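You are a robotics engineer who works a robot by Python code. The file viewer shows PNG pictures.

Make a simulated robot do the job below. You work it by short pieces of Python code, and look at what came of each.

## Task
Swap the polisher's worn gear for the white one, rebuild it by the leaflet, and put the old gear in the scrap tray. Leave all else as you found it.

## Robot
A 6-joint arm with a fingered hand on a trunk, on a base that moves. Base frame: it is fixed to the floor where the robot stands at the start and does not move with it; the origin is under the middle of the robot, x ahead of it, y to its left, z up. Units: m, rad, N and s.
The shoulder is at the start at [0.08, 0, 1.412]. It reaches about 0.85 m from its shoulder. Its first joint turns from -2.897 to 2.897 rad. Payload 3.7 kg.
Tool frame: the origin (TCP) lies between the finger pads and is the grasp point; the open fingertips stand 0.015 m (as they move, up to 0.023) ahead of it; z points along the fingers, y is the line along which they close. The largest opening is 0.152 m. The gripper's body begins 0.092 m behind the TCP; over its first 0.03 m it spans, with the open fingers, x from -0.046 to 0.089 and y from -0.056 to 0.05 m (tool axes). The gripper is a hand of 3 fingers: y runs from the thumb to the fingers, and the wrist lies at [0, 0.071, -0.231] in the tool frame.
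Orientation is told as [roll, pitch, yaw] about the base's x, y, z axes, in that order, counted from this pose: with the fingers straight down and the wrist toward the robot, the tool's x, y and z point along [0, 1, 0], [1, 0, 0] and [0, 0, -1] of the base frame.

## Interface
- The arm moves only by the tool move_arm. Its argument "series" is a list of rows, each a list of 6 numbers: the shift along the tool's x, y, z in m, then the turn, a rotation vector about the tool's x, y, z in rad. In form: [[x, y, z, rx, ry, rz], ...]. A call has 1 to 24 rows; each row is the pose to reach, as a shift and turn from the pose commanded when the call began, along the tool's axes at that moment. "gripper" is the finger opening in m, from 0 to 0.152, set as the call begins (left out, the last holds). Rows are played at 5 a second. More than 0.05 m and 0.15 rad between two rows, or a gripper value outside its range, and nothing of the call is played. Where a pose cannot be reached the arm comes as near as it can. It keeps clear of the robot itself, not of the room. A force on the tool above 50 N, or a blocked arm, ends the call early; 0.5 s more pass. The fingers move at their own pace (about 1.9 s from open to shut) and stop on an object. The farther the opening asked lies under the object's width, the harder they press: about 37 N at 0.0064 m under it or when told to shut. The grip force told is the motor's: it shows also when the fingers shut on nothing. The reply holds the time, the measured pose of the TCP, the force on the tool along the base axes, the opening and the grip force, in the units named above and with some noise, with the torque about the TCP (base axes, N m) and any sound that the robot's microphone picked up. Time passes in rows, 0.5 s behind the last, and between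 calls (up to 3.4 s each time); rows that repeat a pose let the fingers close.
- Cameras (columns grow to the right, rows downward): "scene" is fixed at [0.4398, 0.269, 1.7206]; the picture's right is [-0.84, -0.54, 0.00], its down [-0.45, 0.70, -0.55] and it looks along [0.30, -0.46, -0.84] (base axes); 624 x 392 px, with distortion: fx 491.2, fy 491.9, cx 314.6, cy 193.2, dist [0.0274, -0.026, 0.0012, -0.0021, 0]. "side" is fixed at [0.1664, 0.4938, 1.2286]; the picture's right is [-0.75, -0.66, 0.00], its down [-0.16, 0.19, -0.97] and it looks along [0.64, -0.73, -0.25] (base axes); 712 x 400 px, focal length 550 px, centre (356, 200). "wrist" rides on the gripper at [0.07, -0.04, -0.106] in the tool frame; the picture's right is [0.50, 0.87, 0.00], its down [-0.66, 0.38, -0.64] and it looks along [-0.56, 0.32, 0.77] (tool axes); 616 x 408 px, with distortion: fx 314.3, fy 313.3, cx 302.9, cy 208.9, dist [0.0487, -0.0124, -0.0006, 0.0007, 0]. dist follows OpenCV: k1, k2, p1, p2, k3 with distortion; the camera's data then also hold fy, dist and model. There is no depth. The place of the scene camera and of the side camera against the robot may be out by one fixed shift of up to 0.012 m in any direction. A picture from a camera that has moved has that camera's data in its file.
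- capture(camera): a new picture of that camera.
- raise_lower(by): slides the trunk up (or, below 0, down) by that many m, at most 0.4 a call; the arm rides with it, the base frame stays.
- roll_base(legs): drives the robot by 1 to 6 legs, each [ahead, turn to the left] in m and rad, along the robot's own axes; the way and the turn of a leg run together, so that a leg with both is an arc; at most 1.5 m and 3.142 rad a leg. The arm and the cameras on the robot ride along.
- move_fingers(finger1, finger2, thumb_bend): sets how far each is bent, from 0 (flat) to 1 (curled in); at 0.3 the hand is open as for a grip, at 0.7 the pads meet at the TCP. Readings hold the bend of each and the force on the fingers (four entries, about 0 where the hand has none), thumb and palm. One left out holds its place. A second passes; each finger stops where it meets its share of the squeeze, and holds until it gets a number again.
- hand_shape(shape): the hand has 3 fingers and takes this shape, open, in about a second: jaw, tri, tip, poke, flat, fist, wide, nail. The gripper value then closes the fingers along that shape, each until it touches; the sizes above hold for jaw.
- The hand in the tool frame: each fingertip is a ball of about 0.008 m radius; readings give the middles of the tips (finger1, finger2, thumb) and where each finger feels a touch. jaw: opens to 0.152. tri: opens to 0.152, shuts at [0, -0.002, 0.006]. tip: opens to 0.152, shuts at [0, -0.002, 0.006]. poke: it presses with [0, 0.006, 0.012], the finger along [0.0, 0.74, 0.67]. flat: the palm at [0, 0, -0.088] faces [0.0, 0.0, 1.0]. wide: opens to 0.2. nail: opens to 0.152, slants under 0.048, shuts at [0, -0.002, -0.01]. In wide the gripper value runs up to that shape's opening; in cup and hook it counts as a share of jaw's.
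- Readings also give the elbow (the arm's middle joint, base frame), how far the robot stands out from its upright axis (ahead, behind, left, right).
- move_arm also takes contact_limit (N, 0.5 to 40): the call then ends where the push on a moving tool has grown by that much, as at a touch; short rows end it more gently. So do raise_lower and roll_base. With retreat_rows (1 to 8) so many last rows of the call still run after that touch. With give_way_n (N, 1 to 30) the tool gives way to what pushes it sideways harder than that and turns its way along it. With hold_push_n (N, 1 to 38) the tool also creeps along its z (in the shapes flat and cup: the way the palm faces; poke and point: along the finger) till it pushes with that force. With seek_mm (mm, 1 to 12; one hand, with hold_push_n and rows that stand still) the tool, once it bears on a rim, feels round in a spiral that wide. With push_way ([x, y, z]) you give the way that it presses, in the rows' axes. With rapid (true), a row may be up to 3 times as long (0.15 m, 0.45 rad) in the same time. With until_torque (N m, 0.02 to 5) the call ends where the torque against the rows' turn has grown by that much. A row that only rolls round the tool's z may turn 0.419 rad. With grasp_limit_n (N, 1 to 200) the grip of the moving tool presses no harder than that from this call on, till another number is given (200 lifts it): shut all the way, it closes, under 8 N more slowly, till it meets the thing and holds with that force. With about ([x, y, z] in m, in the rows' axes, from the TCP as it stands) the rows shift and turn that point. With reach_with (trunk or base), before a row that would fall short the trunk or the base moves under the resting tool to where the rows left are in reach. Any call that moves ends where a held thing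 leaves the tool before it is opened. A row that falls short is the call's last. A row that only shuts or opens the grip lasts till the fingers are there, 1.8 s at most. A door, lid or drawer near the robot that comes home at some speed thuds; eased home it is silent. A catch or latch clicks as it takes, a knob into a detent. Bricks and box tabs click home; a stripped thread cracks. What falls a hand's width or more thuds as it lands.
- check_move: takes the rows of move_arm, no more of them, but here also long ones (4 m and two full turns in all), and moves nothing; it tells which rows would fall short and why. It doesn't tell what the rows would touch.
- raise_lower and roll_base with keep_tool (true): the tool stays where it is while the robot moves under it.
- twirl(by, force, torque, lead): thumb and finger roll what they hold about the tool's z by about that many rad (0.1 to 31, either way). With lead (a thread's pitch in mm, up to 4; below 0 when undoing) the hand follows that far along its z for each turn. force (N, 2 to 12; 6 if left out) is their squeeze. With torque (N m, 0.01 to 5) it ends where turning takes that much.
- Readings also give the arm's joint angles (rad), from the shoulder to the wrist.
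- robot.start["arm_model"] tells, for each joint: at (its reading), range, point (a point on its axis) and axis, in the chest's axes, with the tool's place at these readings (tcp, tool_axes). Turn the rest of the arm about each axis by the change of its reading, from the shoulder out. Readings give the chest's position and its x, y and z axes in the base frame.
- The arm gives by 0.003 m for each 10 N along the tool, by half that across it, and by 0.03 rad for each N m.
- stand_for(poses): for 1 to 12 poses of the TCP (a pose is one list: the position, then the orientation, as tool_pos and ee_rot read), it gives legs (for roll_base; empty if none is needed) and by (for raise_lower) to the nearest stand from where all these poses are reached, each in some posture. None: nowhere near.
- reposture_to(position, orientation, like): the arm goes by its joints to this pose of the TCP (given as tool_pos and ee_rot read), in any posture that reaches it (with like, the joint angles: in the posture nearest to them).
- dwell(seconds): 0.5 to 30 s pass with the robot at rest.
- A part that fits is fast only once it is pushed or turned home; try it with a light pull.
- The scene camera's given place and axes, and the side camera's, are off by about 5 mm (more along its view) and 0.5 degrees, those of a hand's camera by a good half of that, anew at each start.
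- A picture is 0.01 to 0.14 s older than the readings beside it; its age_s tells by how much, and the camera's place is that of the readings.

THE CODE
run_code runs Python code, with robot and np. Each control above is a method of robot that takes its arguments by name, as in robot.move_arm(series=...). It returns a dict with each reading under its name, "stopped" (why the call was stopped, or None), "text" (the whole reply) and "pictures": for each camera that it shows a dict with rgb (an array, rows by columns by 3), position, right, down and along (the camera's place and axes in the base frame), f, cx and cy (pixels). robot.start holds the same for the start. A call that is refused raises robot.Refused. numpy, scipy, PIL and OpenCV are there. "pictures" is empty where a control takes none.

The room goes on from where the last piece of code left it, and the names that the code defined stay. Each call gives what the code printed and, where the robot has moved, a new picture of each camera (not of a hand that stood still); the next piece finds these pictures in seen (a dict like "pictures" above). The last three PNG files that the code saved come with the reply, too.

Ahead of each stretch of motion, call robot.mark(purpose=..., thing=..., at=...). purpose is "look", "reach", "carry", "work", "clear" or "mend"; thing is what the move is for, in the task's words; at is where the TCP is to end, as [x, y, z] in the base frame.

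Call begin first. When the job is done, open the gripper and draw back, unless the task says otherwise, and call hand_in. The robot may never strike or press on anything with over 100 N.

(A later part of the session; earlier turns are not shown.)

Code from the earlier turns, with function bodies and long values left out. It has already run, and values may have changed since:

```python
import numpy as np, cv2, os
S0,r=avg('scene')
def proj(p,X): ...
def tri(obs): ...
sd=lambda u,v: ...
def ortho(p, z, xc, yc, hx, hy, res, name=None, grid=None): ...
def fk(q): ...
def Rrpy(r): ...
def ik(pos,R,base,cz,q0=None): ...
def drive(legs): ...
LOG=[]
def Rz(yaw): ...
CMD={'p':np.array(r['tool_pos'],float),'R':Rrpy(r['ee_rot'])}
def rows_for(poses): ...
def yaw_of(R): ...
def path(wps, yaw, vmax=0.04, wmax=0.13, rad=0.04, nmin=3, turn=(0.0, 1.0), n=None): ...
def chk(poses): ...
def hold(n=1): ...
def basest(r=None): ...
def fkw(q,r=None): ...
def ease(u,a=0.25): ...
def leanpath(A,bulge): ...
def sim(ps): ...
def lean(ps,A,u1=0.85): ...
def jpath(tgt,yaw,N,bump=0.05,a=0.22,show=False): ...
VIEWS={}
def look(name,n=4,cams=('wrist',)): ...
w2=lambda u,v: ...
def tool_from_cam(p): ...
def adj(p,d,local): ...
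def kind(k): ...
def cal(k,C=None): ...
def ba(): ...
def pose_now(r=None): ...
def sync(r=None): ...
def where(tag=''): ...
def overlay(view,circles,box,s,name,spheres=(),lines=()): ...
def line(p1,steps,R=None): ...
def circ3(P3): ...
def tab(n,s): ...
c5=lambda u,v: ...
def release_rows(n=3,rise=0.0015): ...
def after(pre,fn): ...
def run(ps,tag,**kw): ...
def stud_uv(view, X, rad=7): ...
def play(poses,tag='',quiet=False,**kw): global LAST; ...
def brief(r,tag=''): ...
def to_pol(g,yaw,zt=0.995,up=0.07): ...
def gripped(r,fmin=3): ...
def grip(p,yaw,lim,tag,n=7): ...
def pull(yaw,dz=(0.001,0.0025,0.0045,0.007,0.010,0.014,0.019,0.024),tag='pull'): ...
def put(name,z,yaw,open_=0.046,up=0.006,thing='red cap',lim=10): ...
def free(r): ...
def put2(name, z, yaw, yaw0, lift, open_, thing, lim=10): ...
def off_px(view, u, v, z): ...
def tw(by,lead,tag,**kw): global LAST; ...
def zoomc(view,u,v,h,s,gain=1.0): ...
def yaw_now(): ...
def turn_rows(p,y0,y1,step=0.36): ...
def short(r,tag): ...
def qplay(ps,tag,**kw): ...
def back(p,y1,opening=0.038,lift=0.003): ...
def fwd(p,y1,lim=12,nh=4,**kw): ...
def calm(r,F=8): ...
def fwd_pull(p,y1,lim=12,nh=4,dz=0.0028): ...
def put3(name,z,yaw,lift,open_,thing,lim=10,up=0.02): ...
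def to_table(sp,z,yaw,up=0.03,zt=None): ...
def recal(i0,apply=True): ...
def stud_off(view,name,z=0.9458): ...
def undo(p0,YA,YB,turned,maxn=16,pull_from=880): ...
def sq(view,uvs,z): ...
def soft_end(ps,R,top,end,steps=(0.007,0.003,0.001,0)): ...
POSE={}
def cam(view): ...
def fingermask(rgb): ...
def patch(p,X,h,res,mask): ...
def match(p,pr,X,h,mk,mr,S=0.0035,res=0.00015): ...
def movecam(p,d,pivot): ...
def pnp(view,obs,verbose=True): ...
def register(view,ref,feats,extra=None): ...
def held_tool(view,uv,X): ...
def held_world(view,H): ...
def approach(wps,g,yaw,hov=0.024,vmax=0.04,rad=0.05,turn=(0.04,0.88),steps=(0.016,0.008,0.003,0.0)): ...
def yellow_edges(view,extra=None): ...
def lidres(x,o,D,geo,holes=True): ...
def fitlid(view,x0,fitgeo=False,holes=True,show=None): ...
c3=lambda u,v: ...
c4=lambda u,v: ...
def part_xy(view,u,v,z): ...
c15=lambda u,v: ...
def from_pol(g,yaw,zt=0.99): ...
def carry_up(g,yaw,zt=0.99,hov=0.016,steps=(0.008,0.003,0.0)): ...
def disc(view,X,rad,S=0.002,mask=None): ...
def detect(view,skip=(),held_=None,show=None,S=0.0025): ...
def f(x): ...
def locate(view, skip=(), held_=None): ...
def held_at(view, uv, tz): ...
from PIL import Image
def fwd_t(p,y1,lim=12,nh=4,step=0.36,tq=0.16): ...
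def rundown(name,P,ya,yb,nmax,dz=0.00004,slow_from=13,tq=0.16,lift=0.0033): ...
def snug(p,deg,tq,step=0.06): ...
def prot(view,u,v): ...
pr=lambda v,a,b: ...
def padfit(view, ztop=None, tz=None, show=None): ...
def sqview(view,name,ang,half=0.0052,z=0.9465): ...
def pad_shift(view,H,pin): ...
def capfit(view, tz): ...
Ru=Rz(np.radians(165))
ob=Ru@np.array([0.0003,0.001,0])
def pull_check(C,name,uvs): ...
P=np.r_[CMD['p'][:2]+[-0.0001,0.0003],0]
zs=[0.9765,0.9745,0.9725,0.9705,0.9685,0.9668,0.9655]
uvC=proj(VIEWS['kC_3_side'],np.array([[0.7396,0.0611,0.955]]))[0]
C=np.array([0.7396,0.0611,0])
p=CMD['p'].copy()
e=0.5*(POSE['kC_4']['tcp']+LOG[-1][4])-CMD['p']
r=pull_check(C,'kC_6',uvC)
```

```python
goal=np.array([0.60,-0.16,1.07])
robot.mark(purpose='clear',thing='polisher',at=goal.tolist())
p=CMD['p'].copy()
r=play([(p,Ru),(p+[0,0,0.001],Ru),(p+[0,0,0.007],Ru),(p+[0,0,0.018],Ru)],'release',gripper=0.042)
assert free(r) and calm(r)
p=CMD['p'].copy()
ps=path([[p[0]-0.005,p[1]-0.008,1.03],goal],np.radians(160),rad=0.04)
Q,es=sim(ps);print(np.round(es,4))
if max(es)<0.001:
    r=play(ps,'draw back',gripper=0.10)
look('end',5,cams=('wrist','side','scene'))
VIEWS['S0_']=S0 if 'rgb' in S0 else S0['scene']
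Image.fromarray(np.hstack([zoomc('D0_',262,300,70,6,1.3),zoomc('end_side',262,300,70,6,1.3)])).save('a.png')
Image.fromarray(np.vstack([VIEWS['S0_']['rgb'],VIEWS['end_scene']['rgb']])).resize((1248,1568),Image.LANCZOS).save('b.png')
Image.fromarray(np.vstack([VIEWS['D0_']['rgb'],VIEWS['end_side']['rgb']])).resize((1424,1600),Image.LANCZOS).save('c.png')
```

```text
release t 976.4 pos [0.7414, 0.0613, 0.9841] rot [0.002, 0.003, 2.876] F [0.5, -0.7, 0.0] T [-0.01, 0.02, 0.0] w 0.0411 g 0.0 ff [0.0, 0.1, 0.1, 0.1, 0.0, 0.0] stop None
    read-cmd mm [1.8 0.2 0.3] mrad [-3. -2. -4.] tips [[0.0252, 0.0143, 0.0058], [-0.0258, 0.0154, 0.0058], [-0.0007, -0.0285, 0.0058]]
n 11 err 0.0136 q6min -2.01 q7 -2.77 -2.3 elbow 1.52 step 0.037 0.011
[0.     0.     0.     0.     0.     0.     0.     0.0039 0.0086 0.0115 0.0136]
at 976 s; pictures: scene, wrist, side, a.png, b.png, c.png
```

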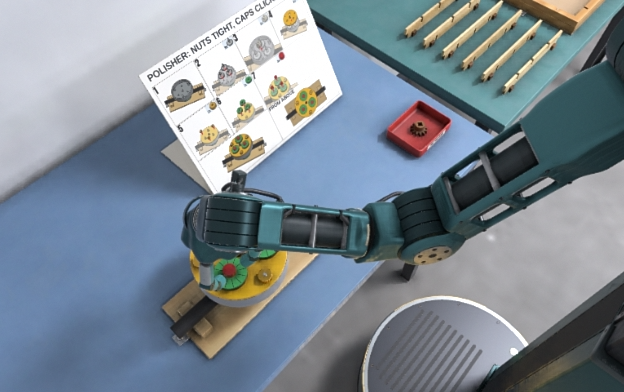

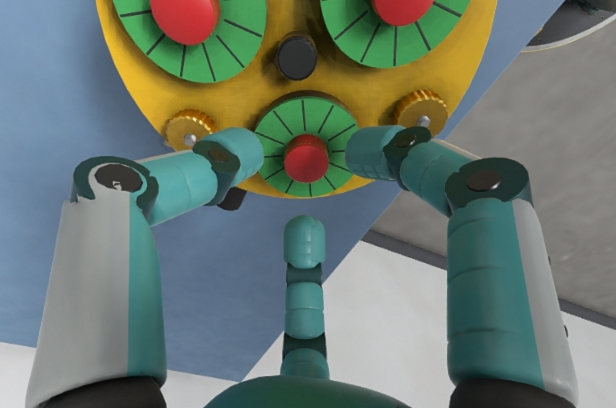

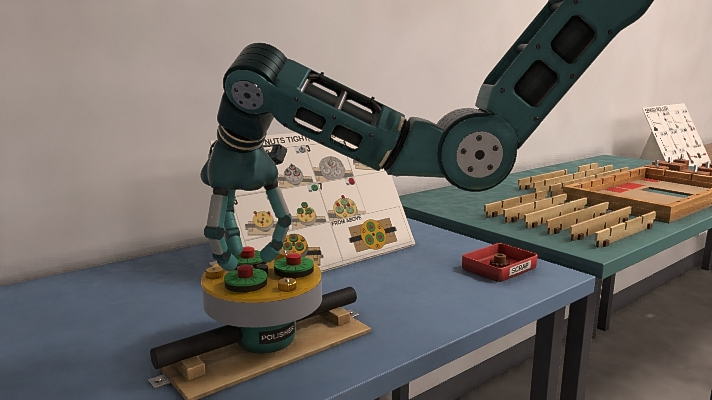

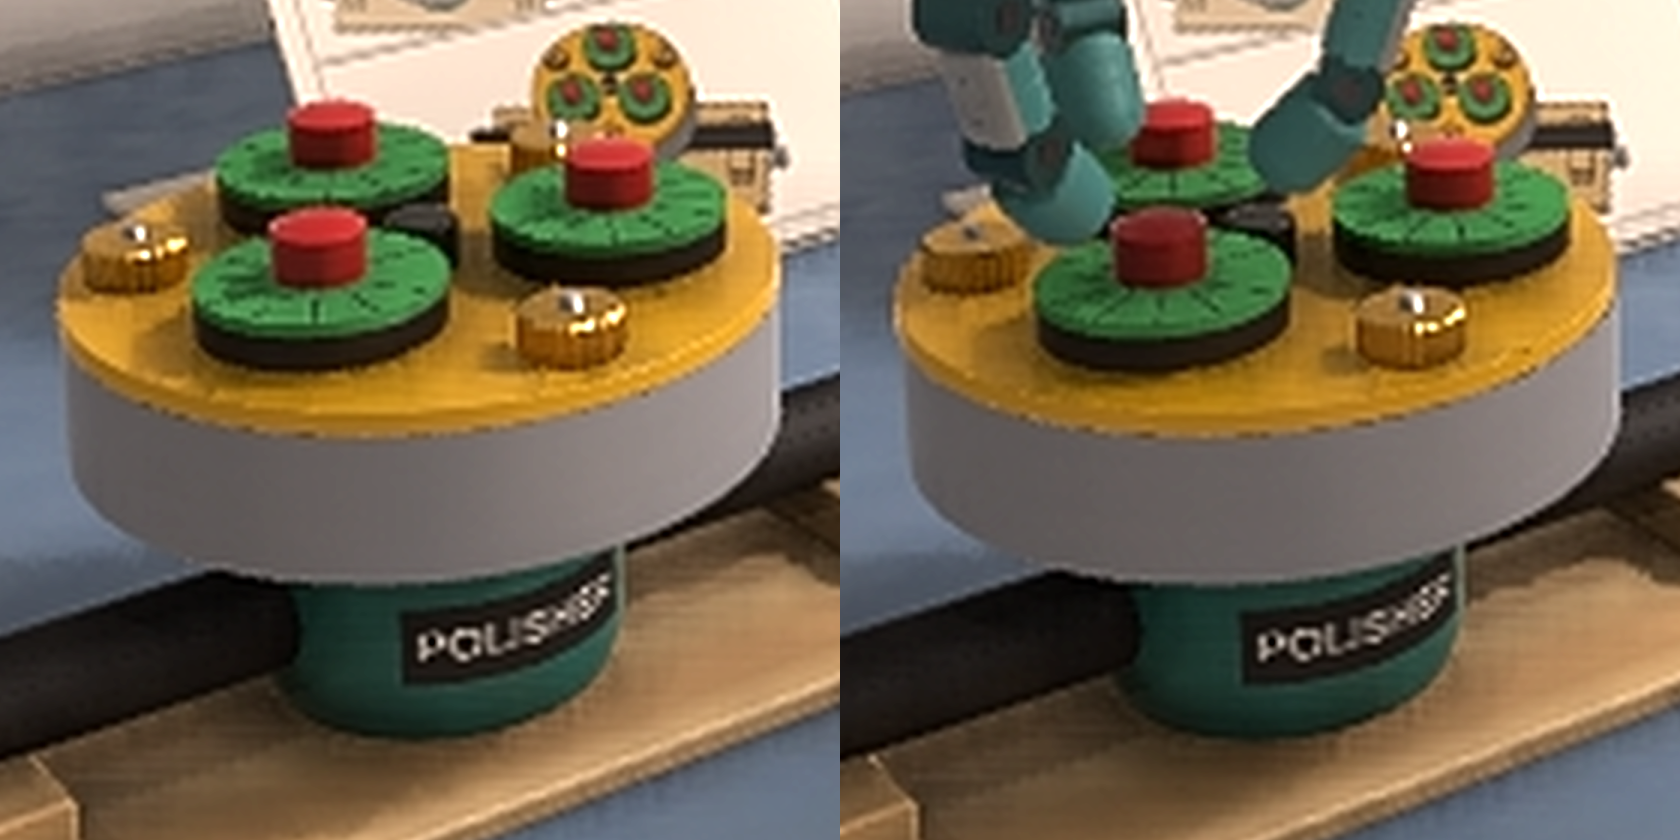

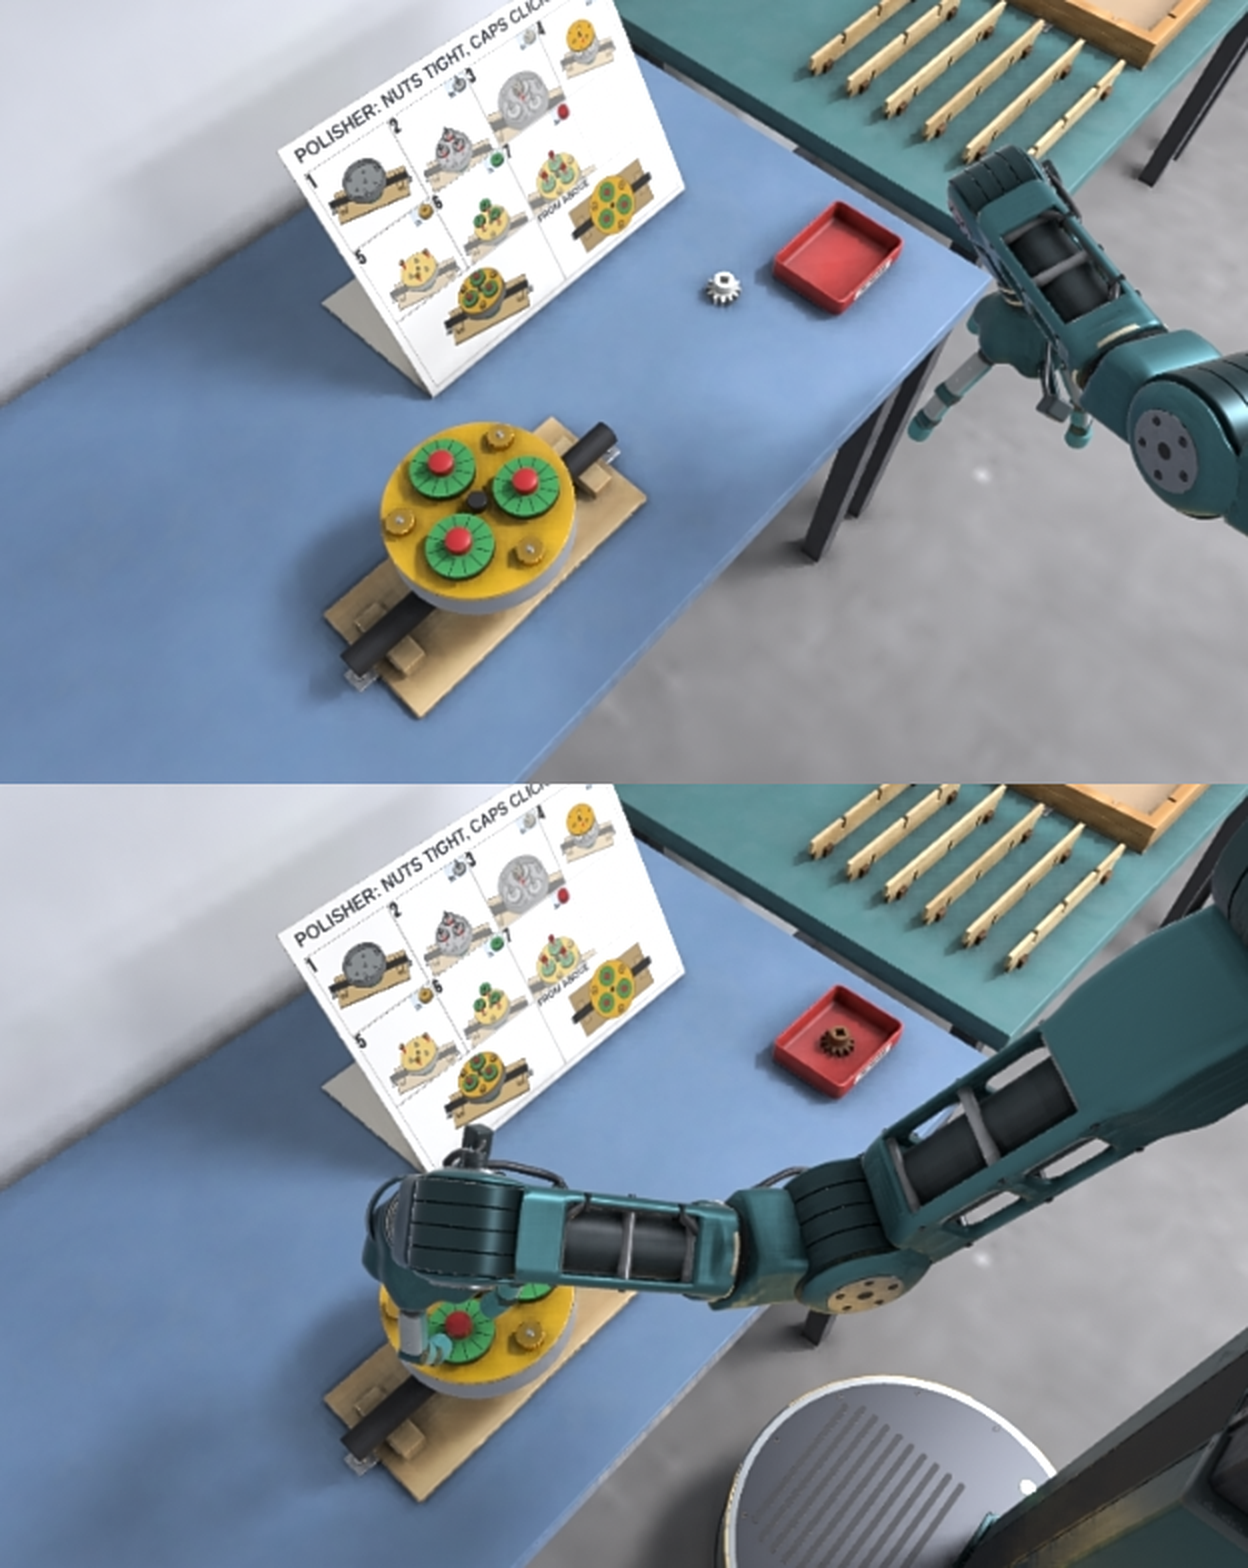

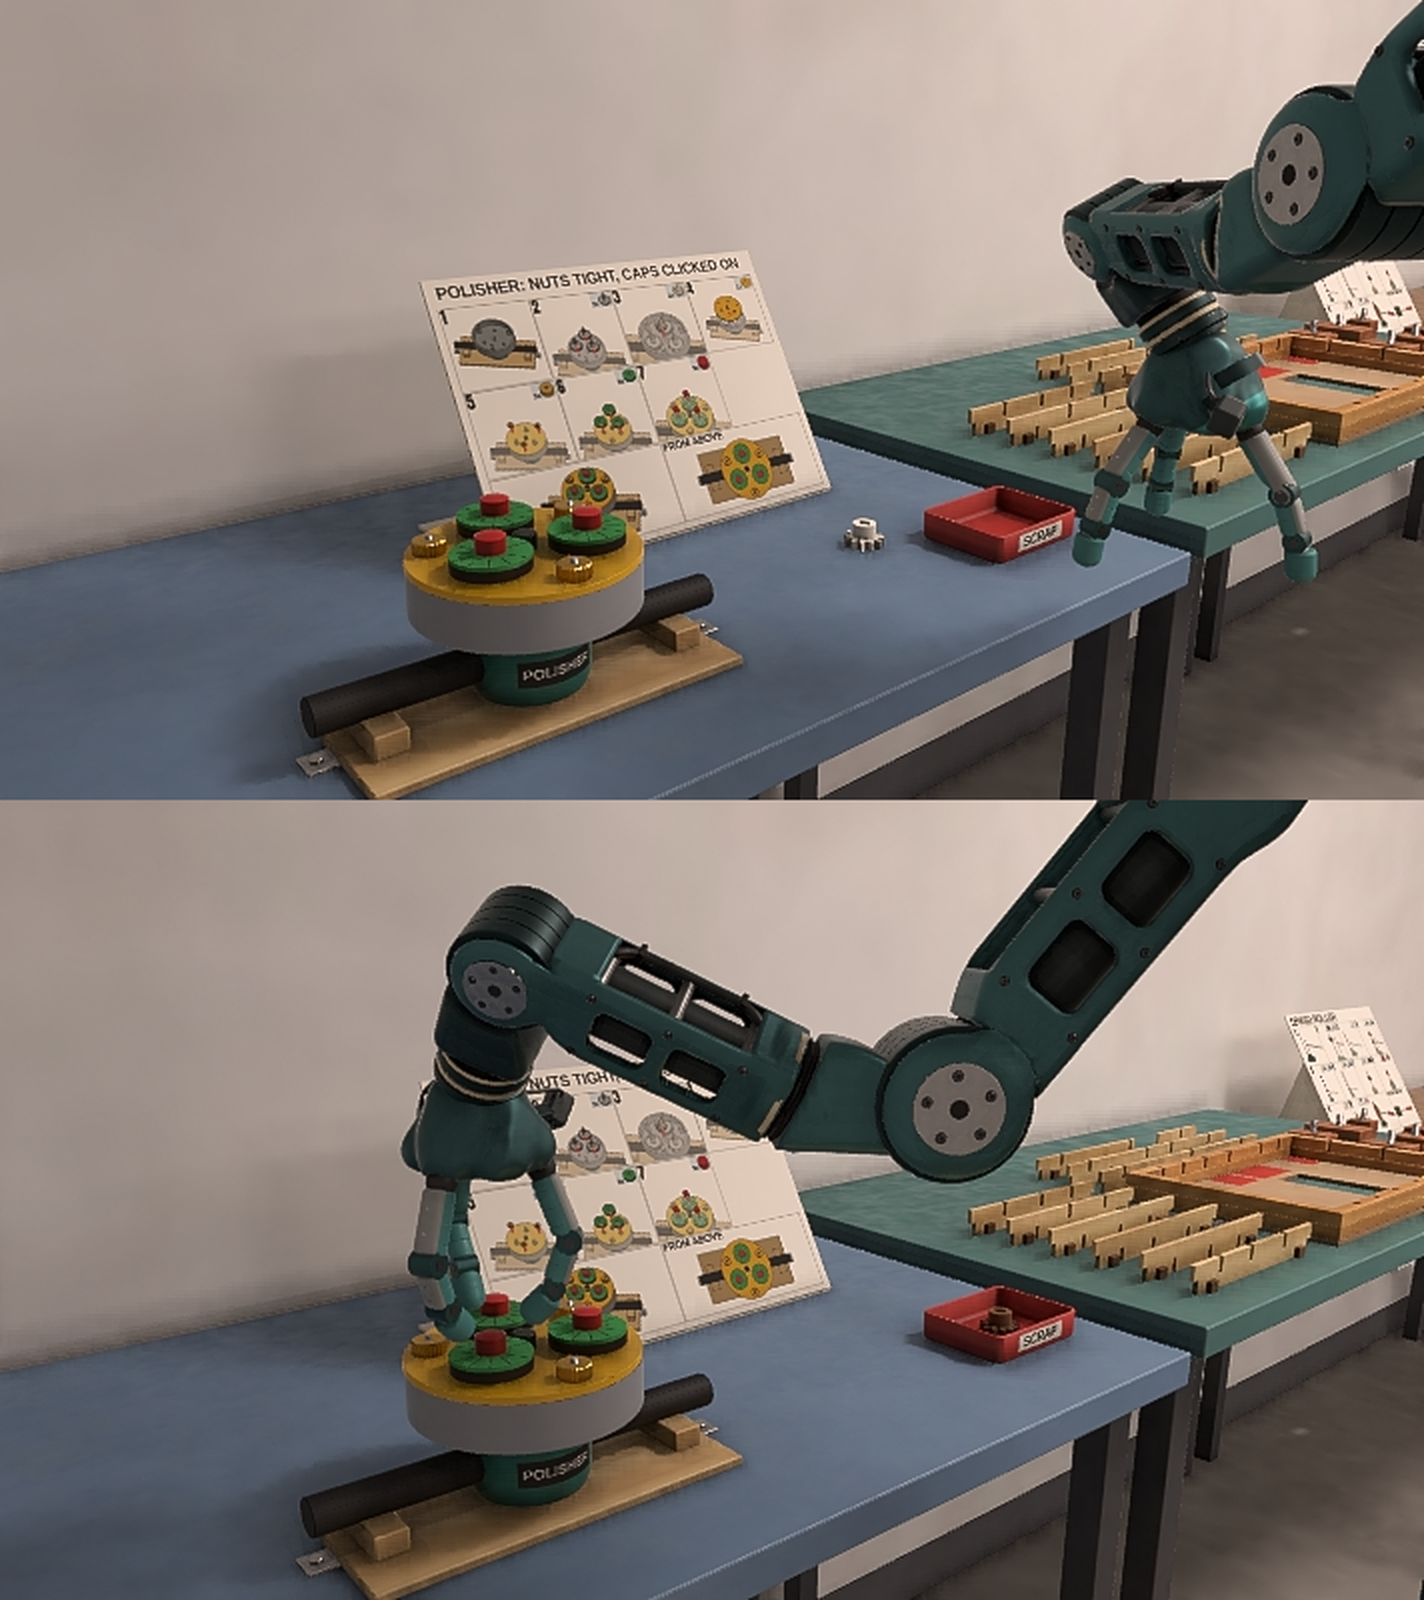

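```python
p=CMD['p'].copy()
for goal in ([0.60,-0.20,1.04],[0.60,-0.20,1.025],[0.62,-0.21,1.015]):
    goal=np.array(goal)
    ps=path([[p[0]-0.005,p[1]-0.008,1.025],goal],np.radians(165),rad=0.04)
    Q,es=sim(ps)
    if max(es)<0.001:
        robot.mark(purpose='clear',thing='polisher',at=goal.tolist())
        r=play(ps,'draw back',gripper=0.10);break
look('end',6,cams=('wrist','side','scene'))
Image.fromarray(np.hstack([zoomc('D0_',262,290,70,6,1.3),zoomc('end_side',262,290,70,6,1.3)])).save('a.png')
Image.fromarray(np.hstack([zoomc('S0_',240,255,60,7),zoomc('end_scene',240,255,60,7)])).save('b.png')
```

```text
n 12 err 0.0037 q6min -1.9 q7 -2.89 -2.3 elbow 1.52 step 0.037 0.0
n 12 err 0.0 q6min -1.85 q7 -2.86 -2.3 elbow 1.52 step 0.037 0.0
draw back t 979.1 pos [0.5998, -0.2012, 1.0246] rot [0.002, 0.003, 2.878] F [-0.4, 0.0, 0.2] T [0.04, 0.01, 0.02] w 0.0998 g 0.0 ff [0.0, 0.1, 0.0, 0.0, 0.1, 0.1] stop None
    read-cmd mm [-0.2 -1.2 -0.4] mrad [-3. -2. -2.] tips [[0.0503, 0.0289, 0.0062], [-0.05, 0.0291, 0.0059], [-0.0001, -0.0579, 0.0063]]
at 979 s; pictures: scene, wrist, side, a.png, b.png
```

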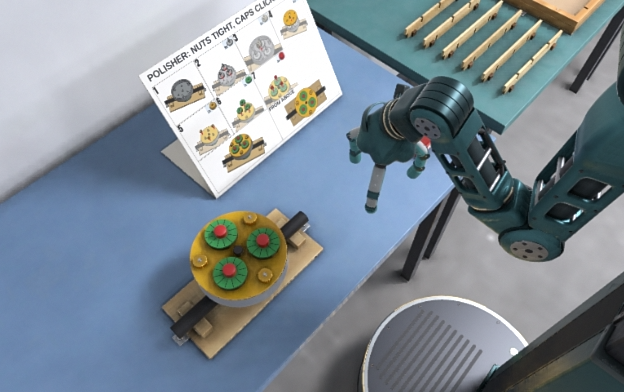

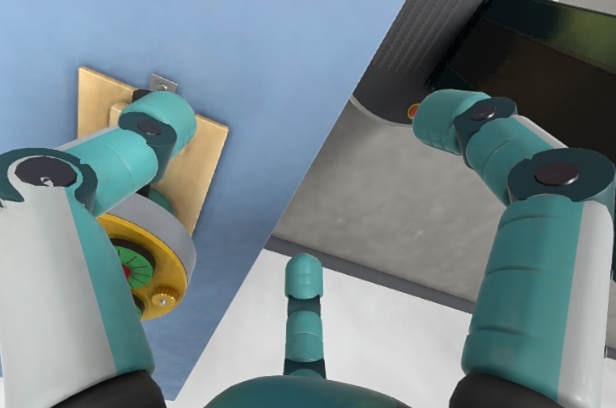

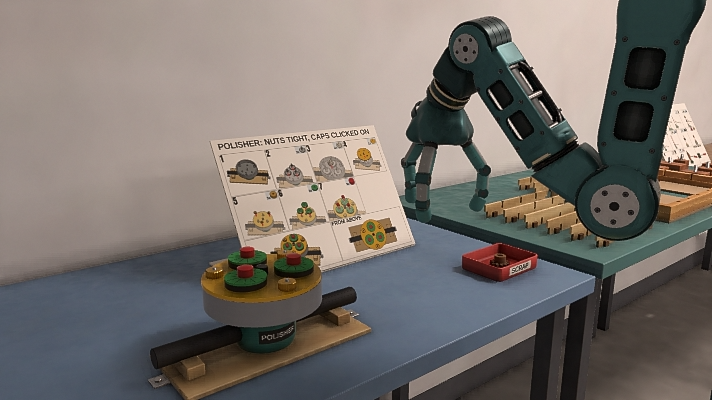

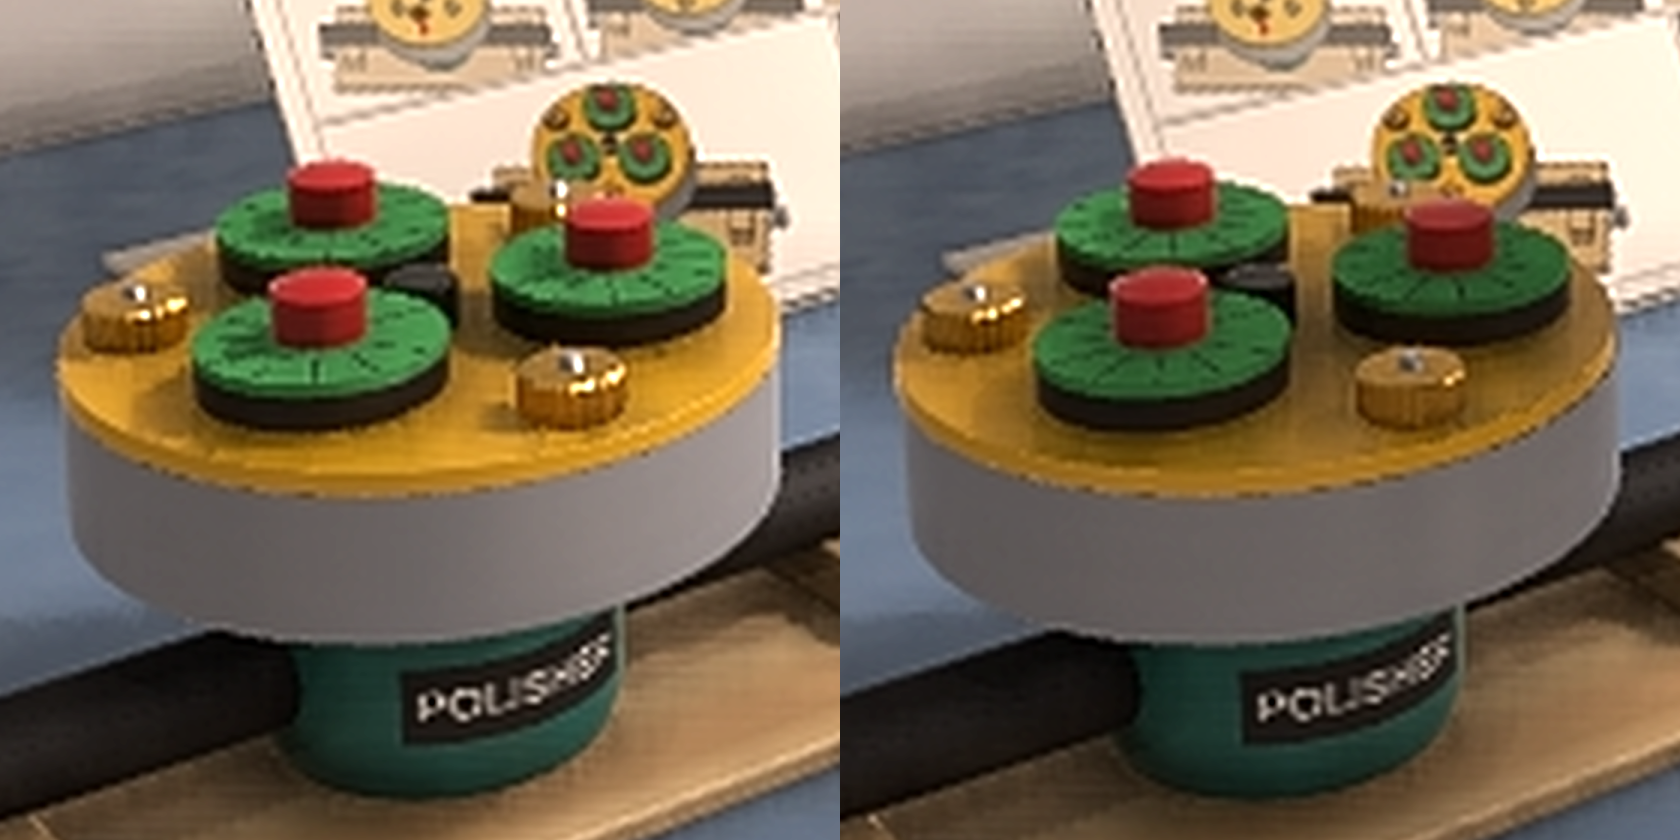

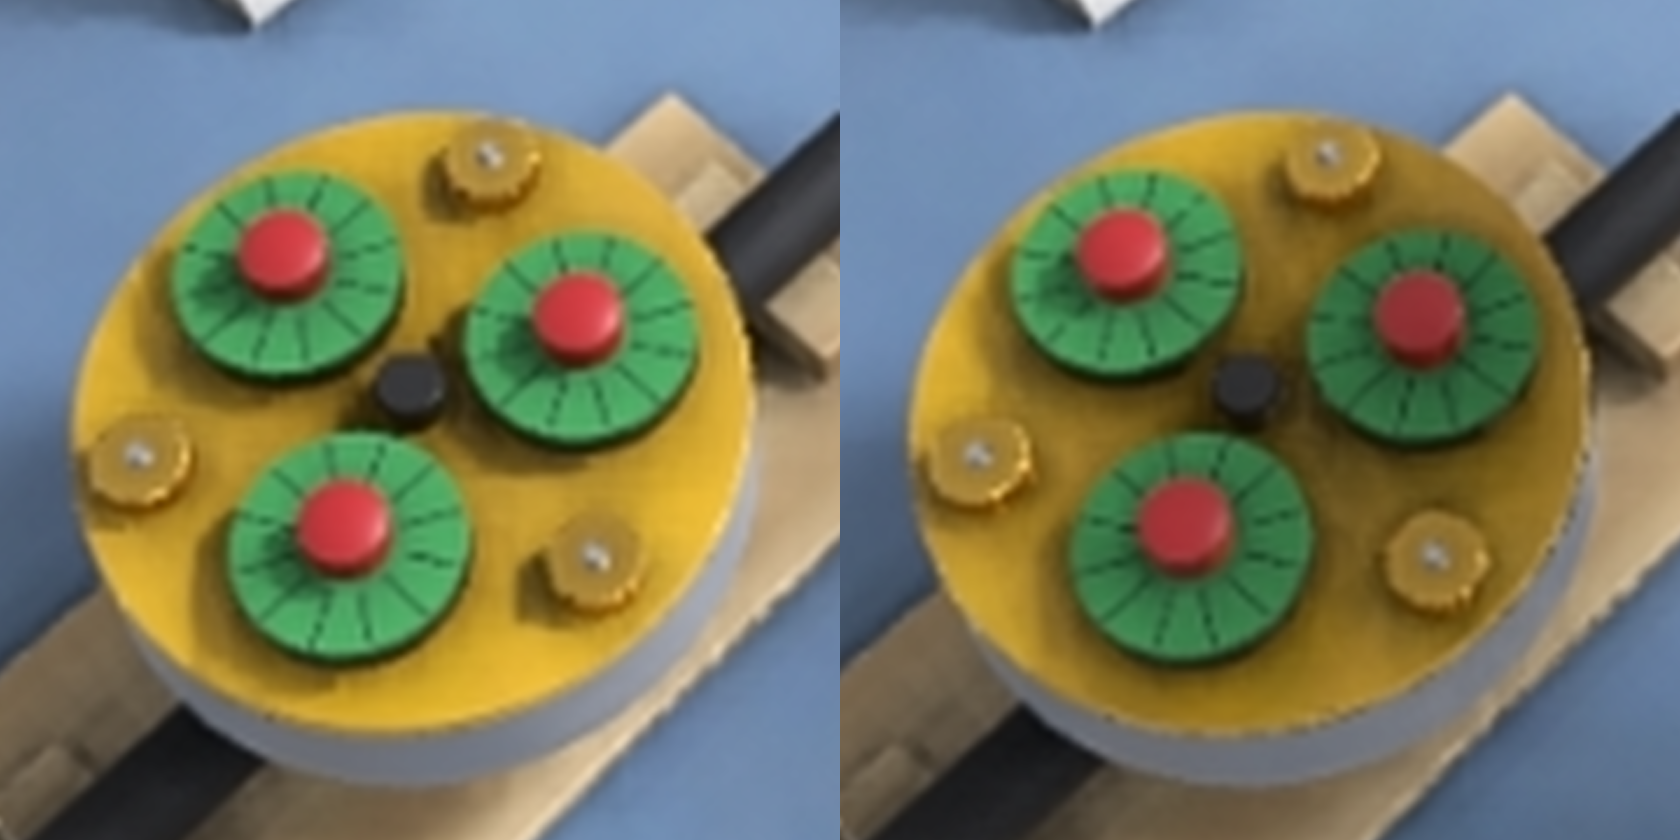

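Request:
hand_in()

```text
Handed in.
```

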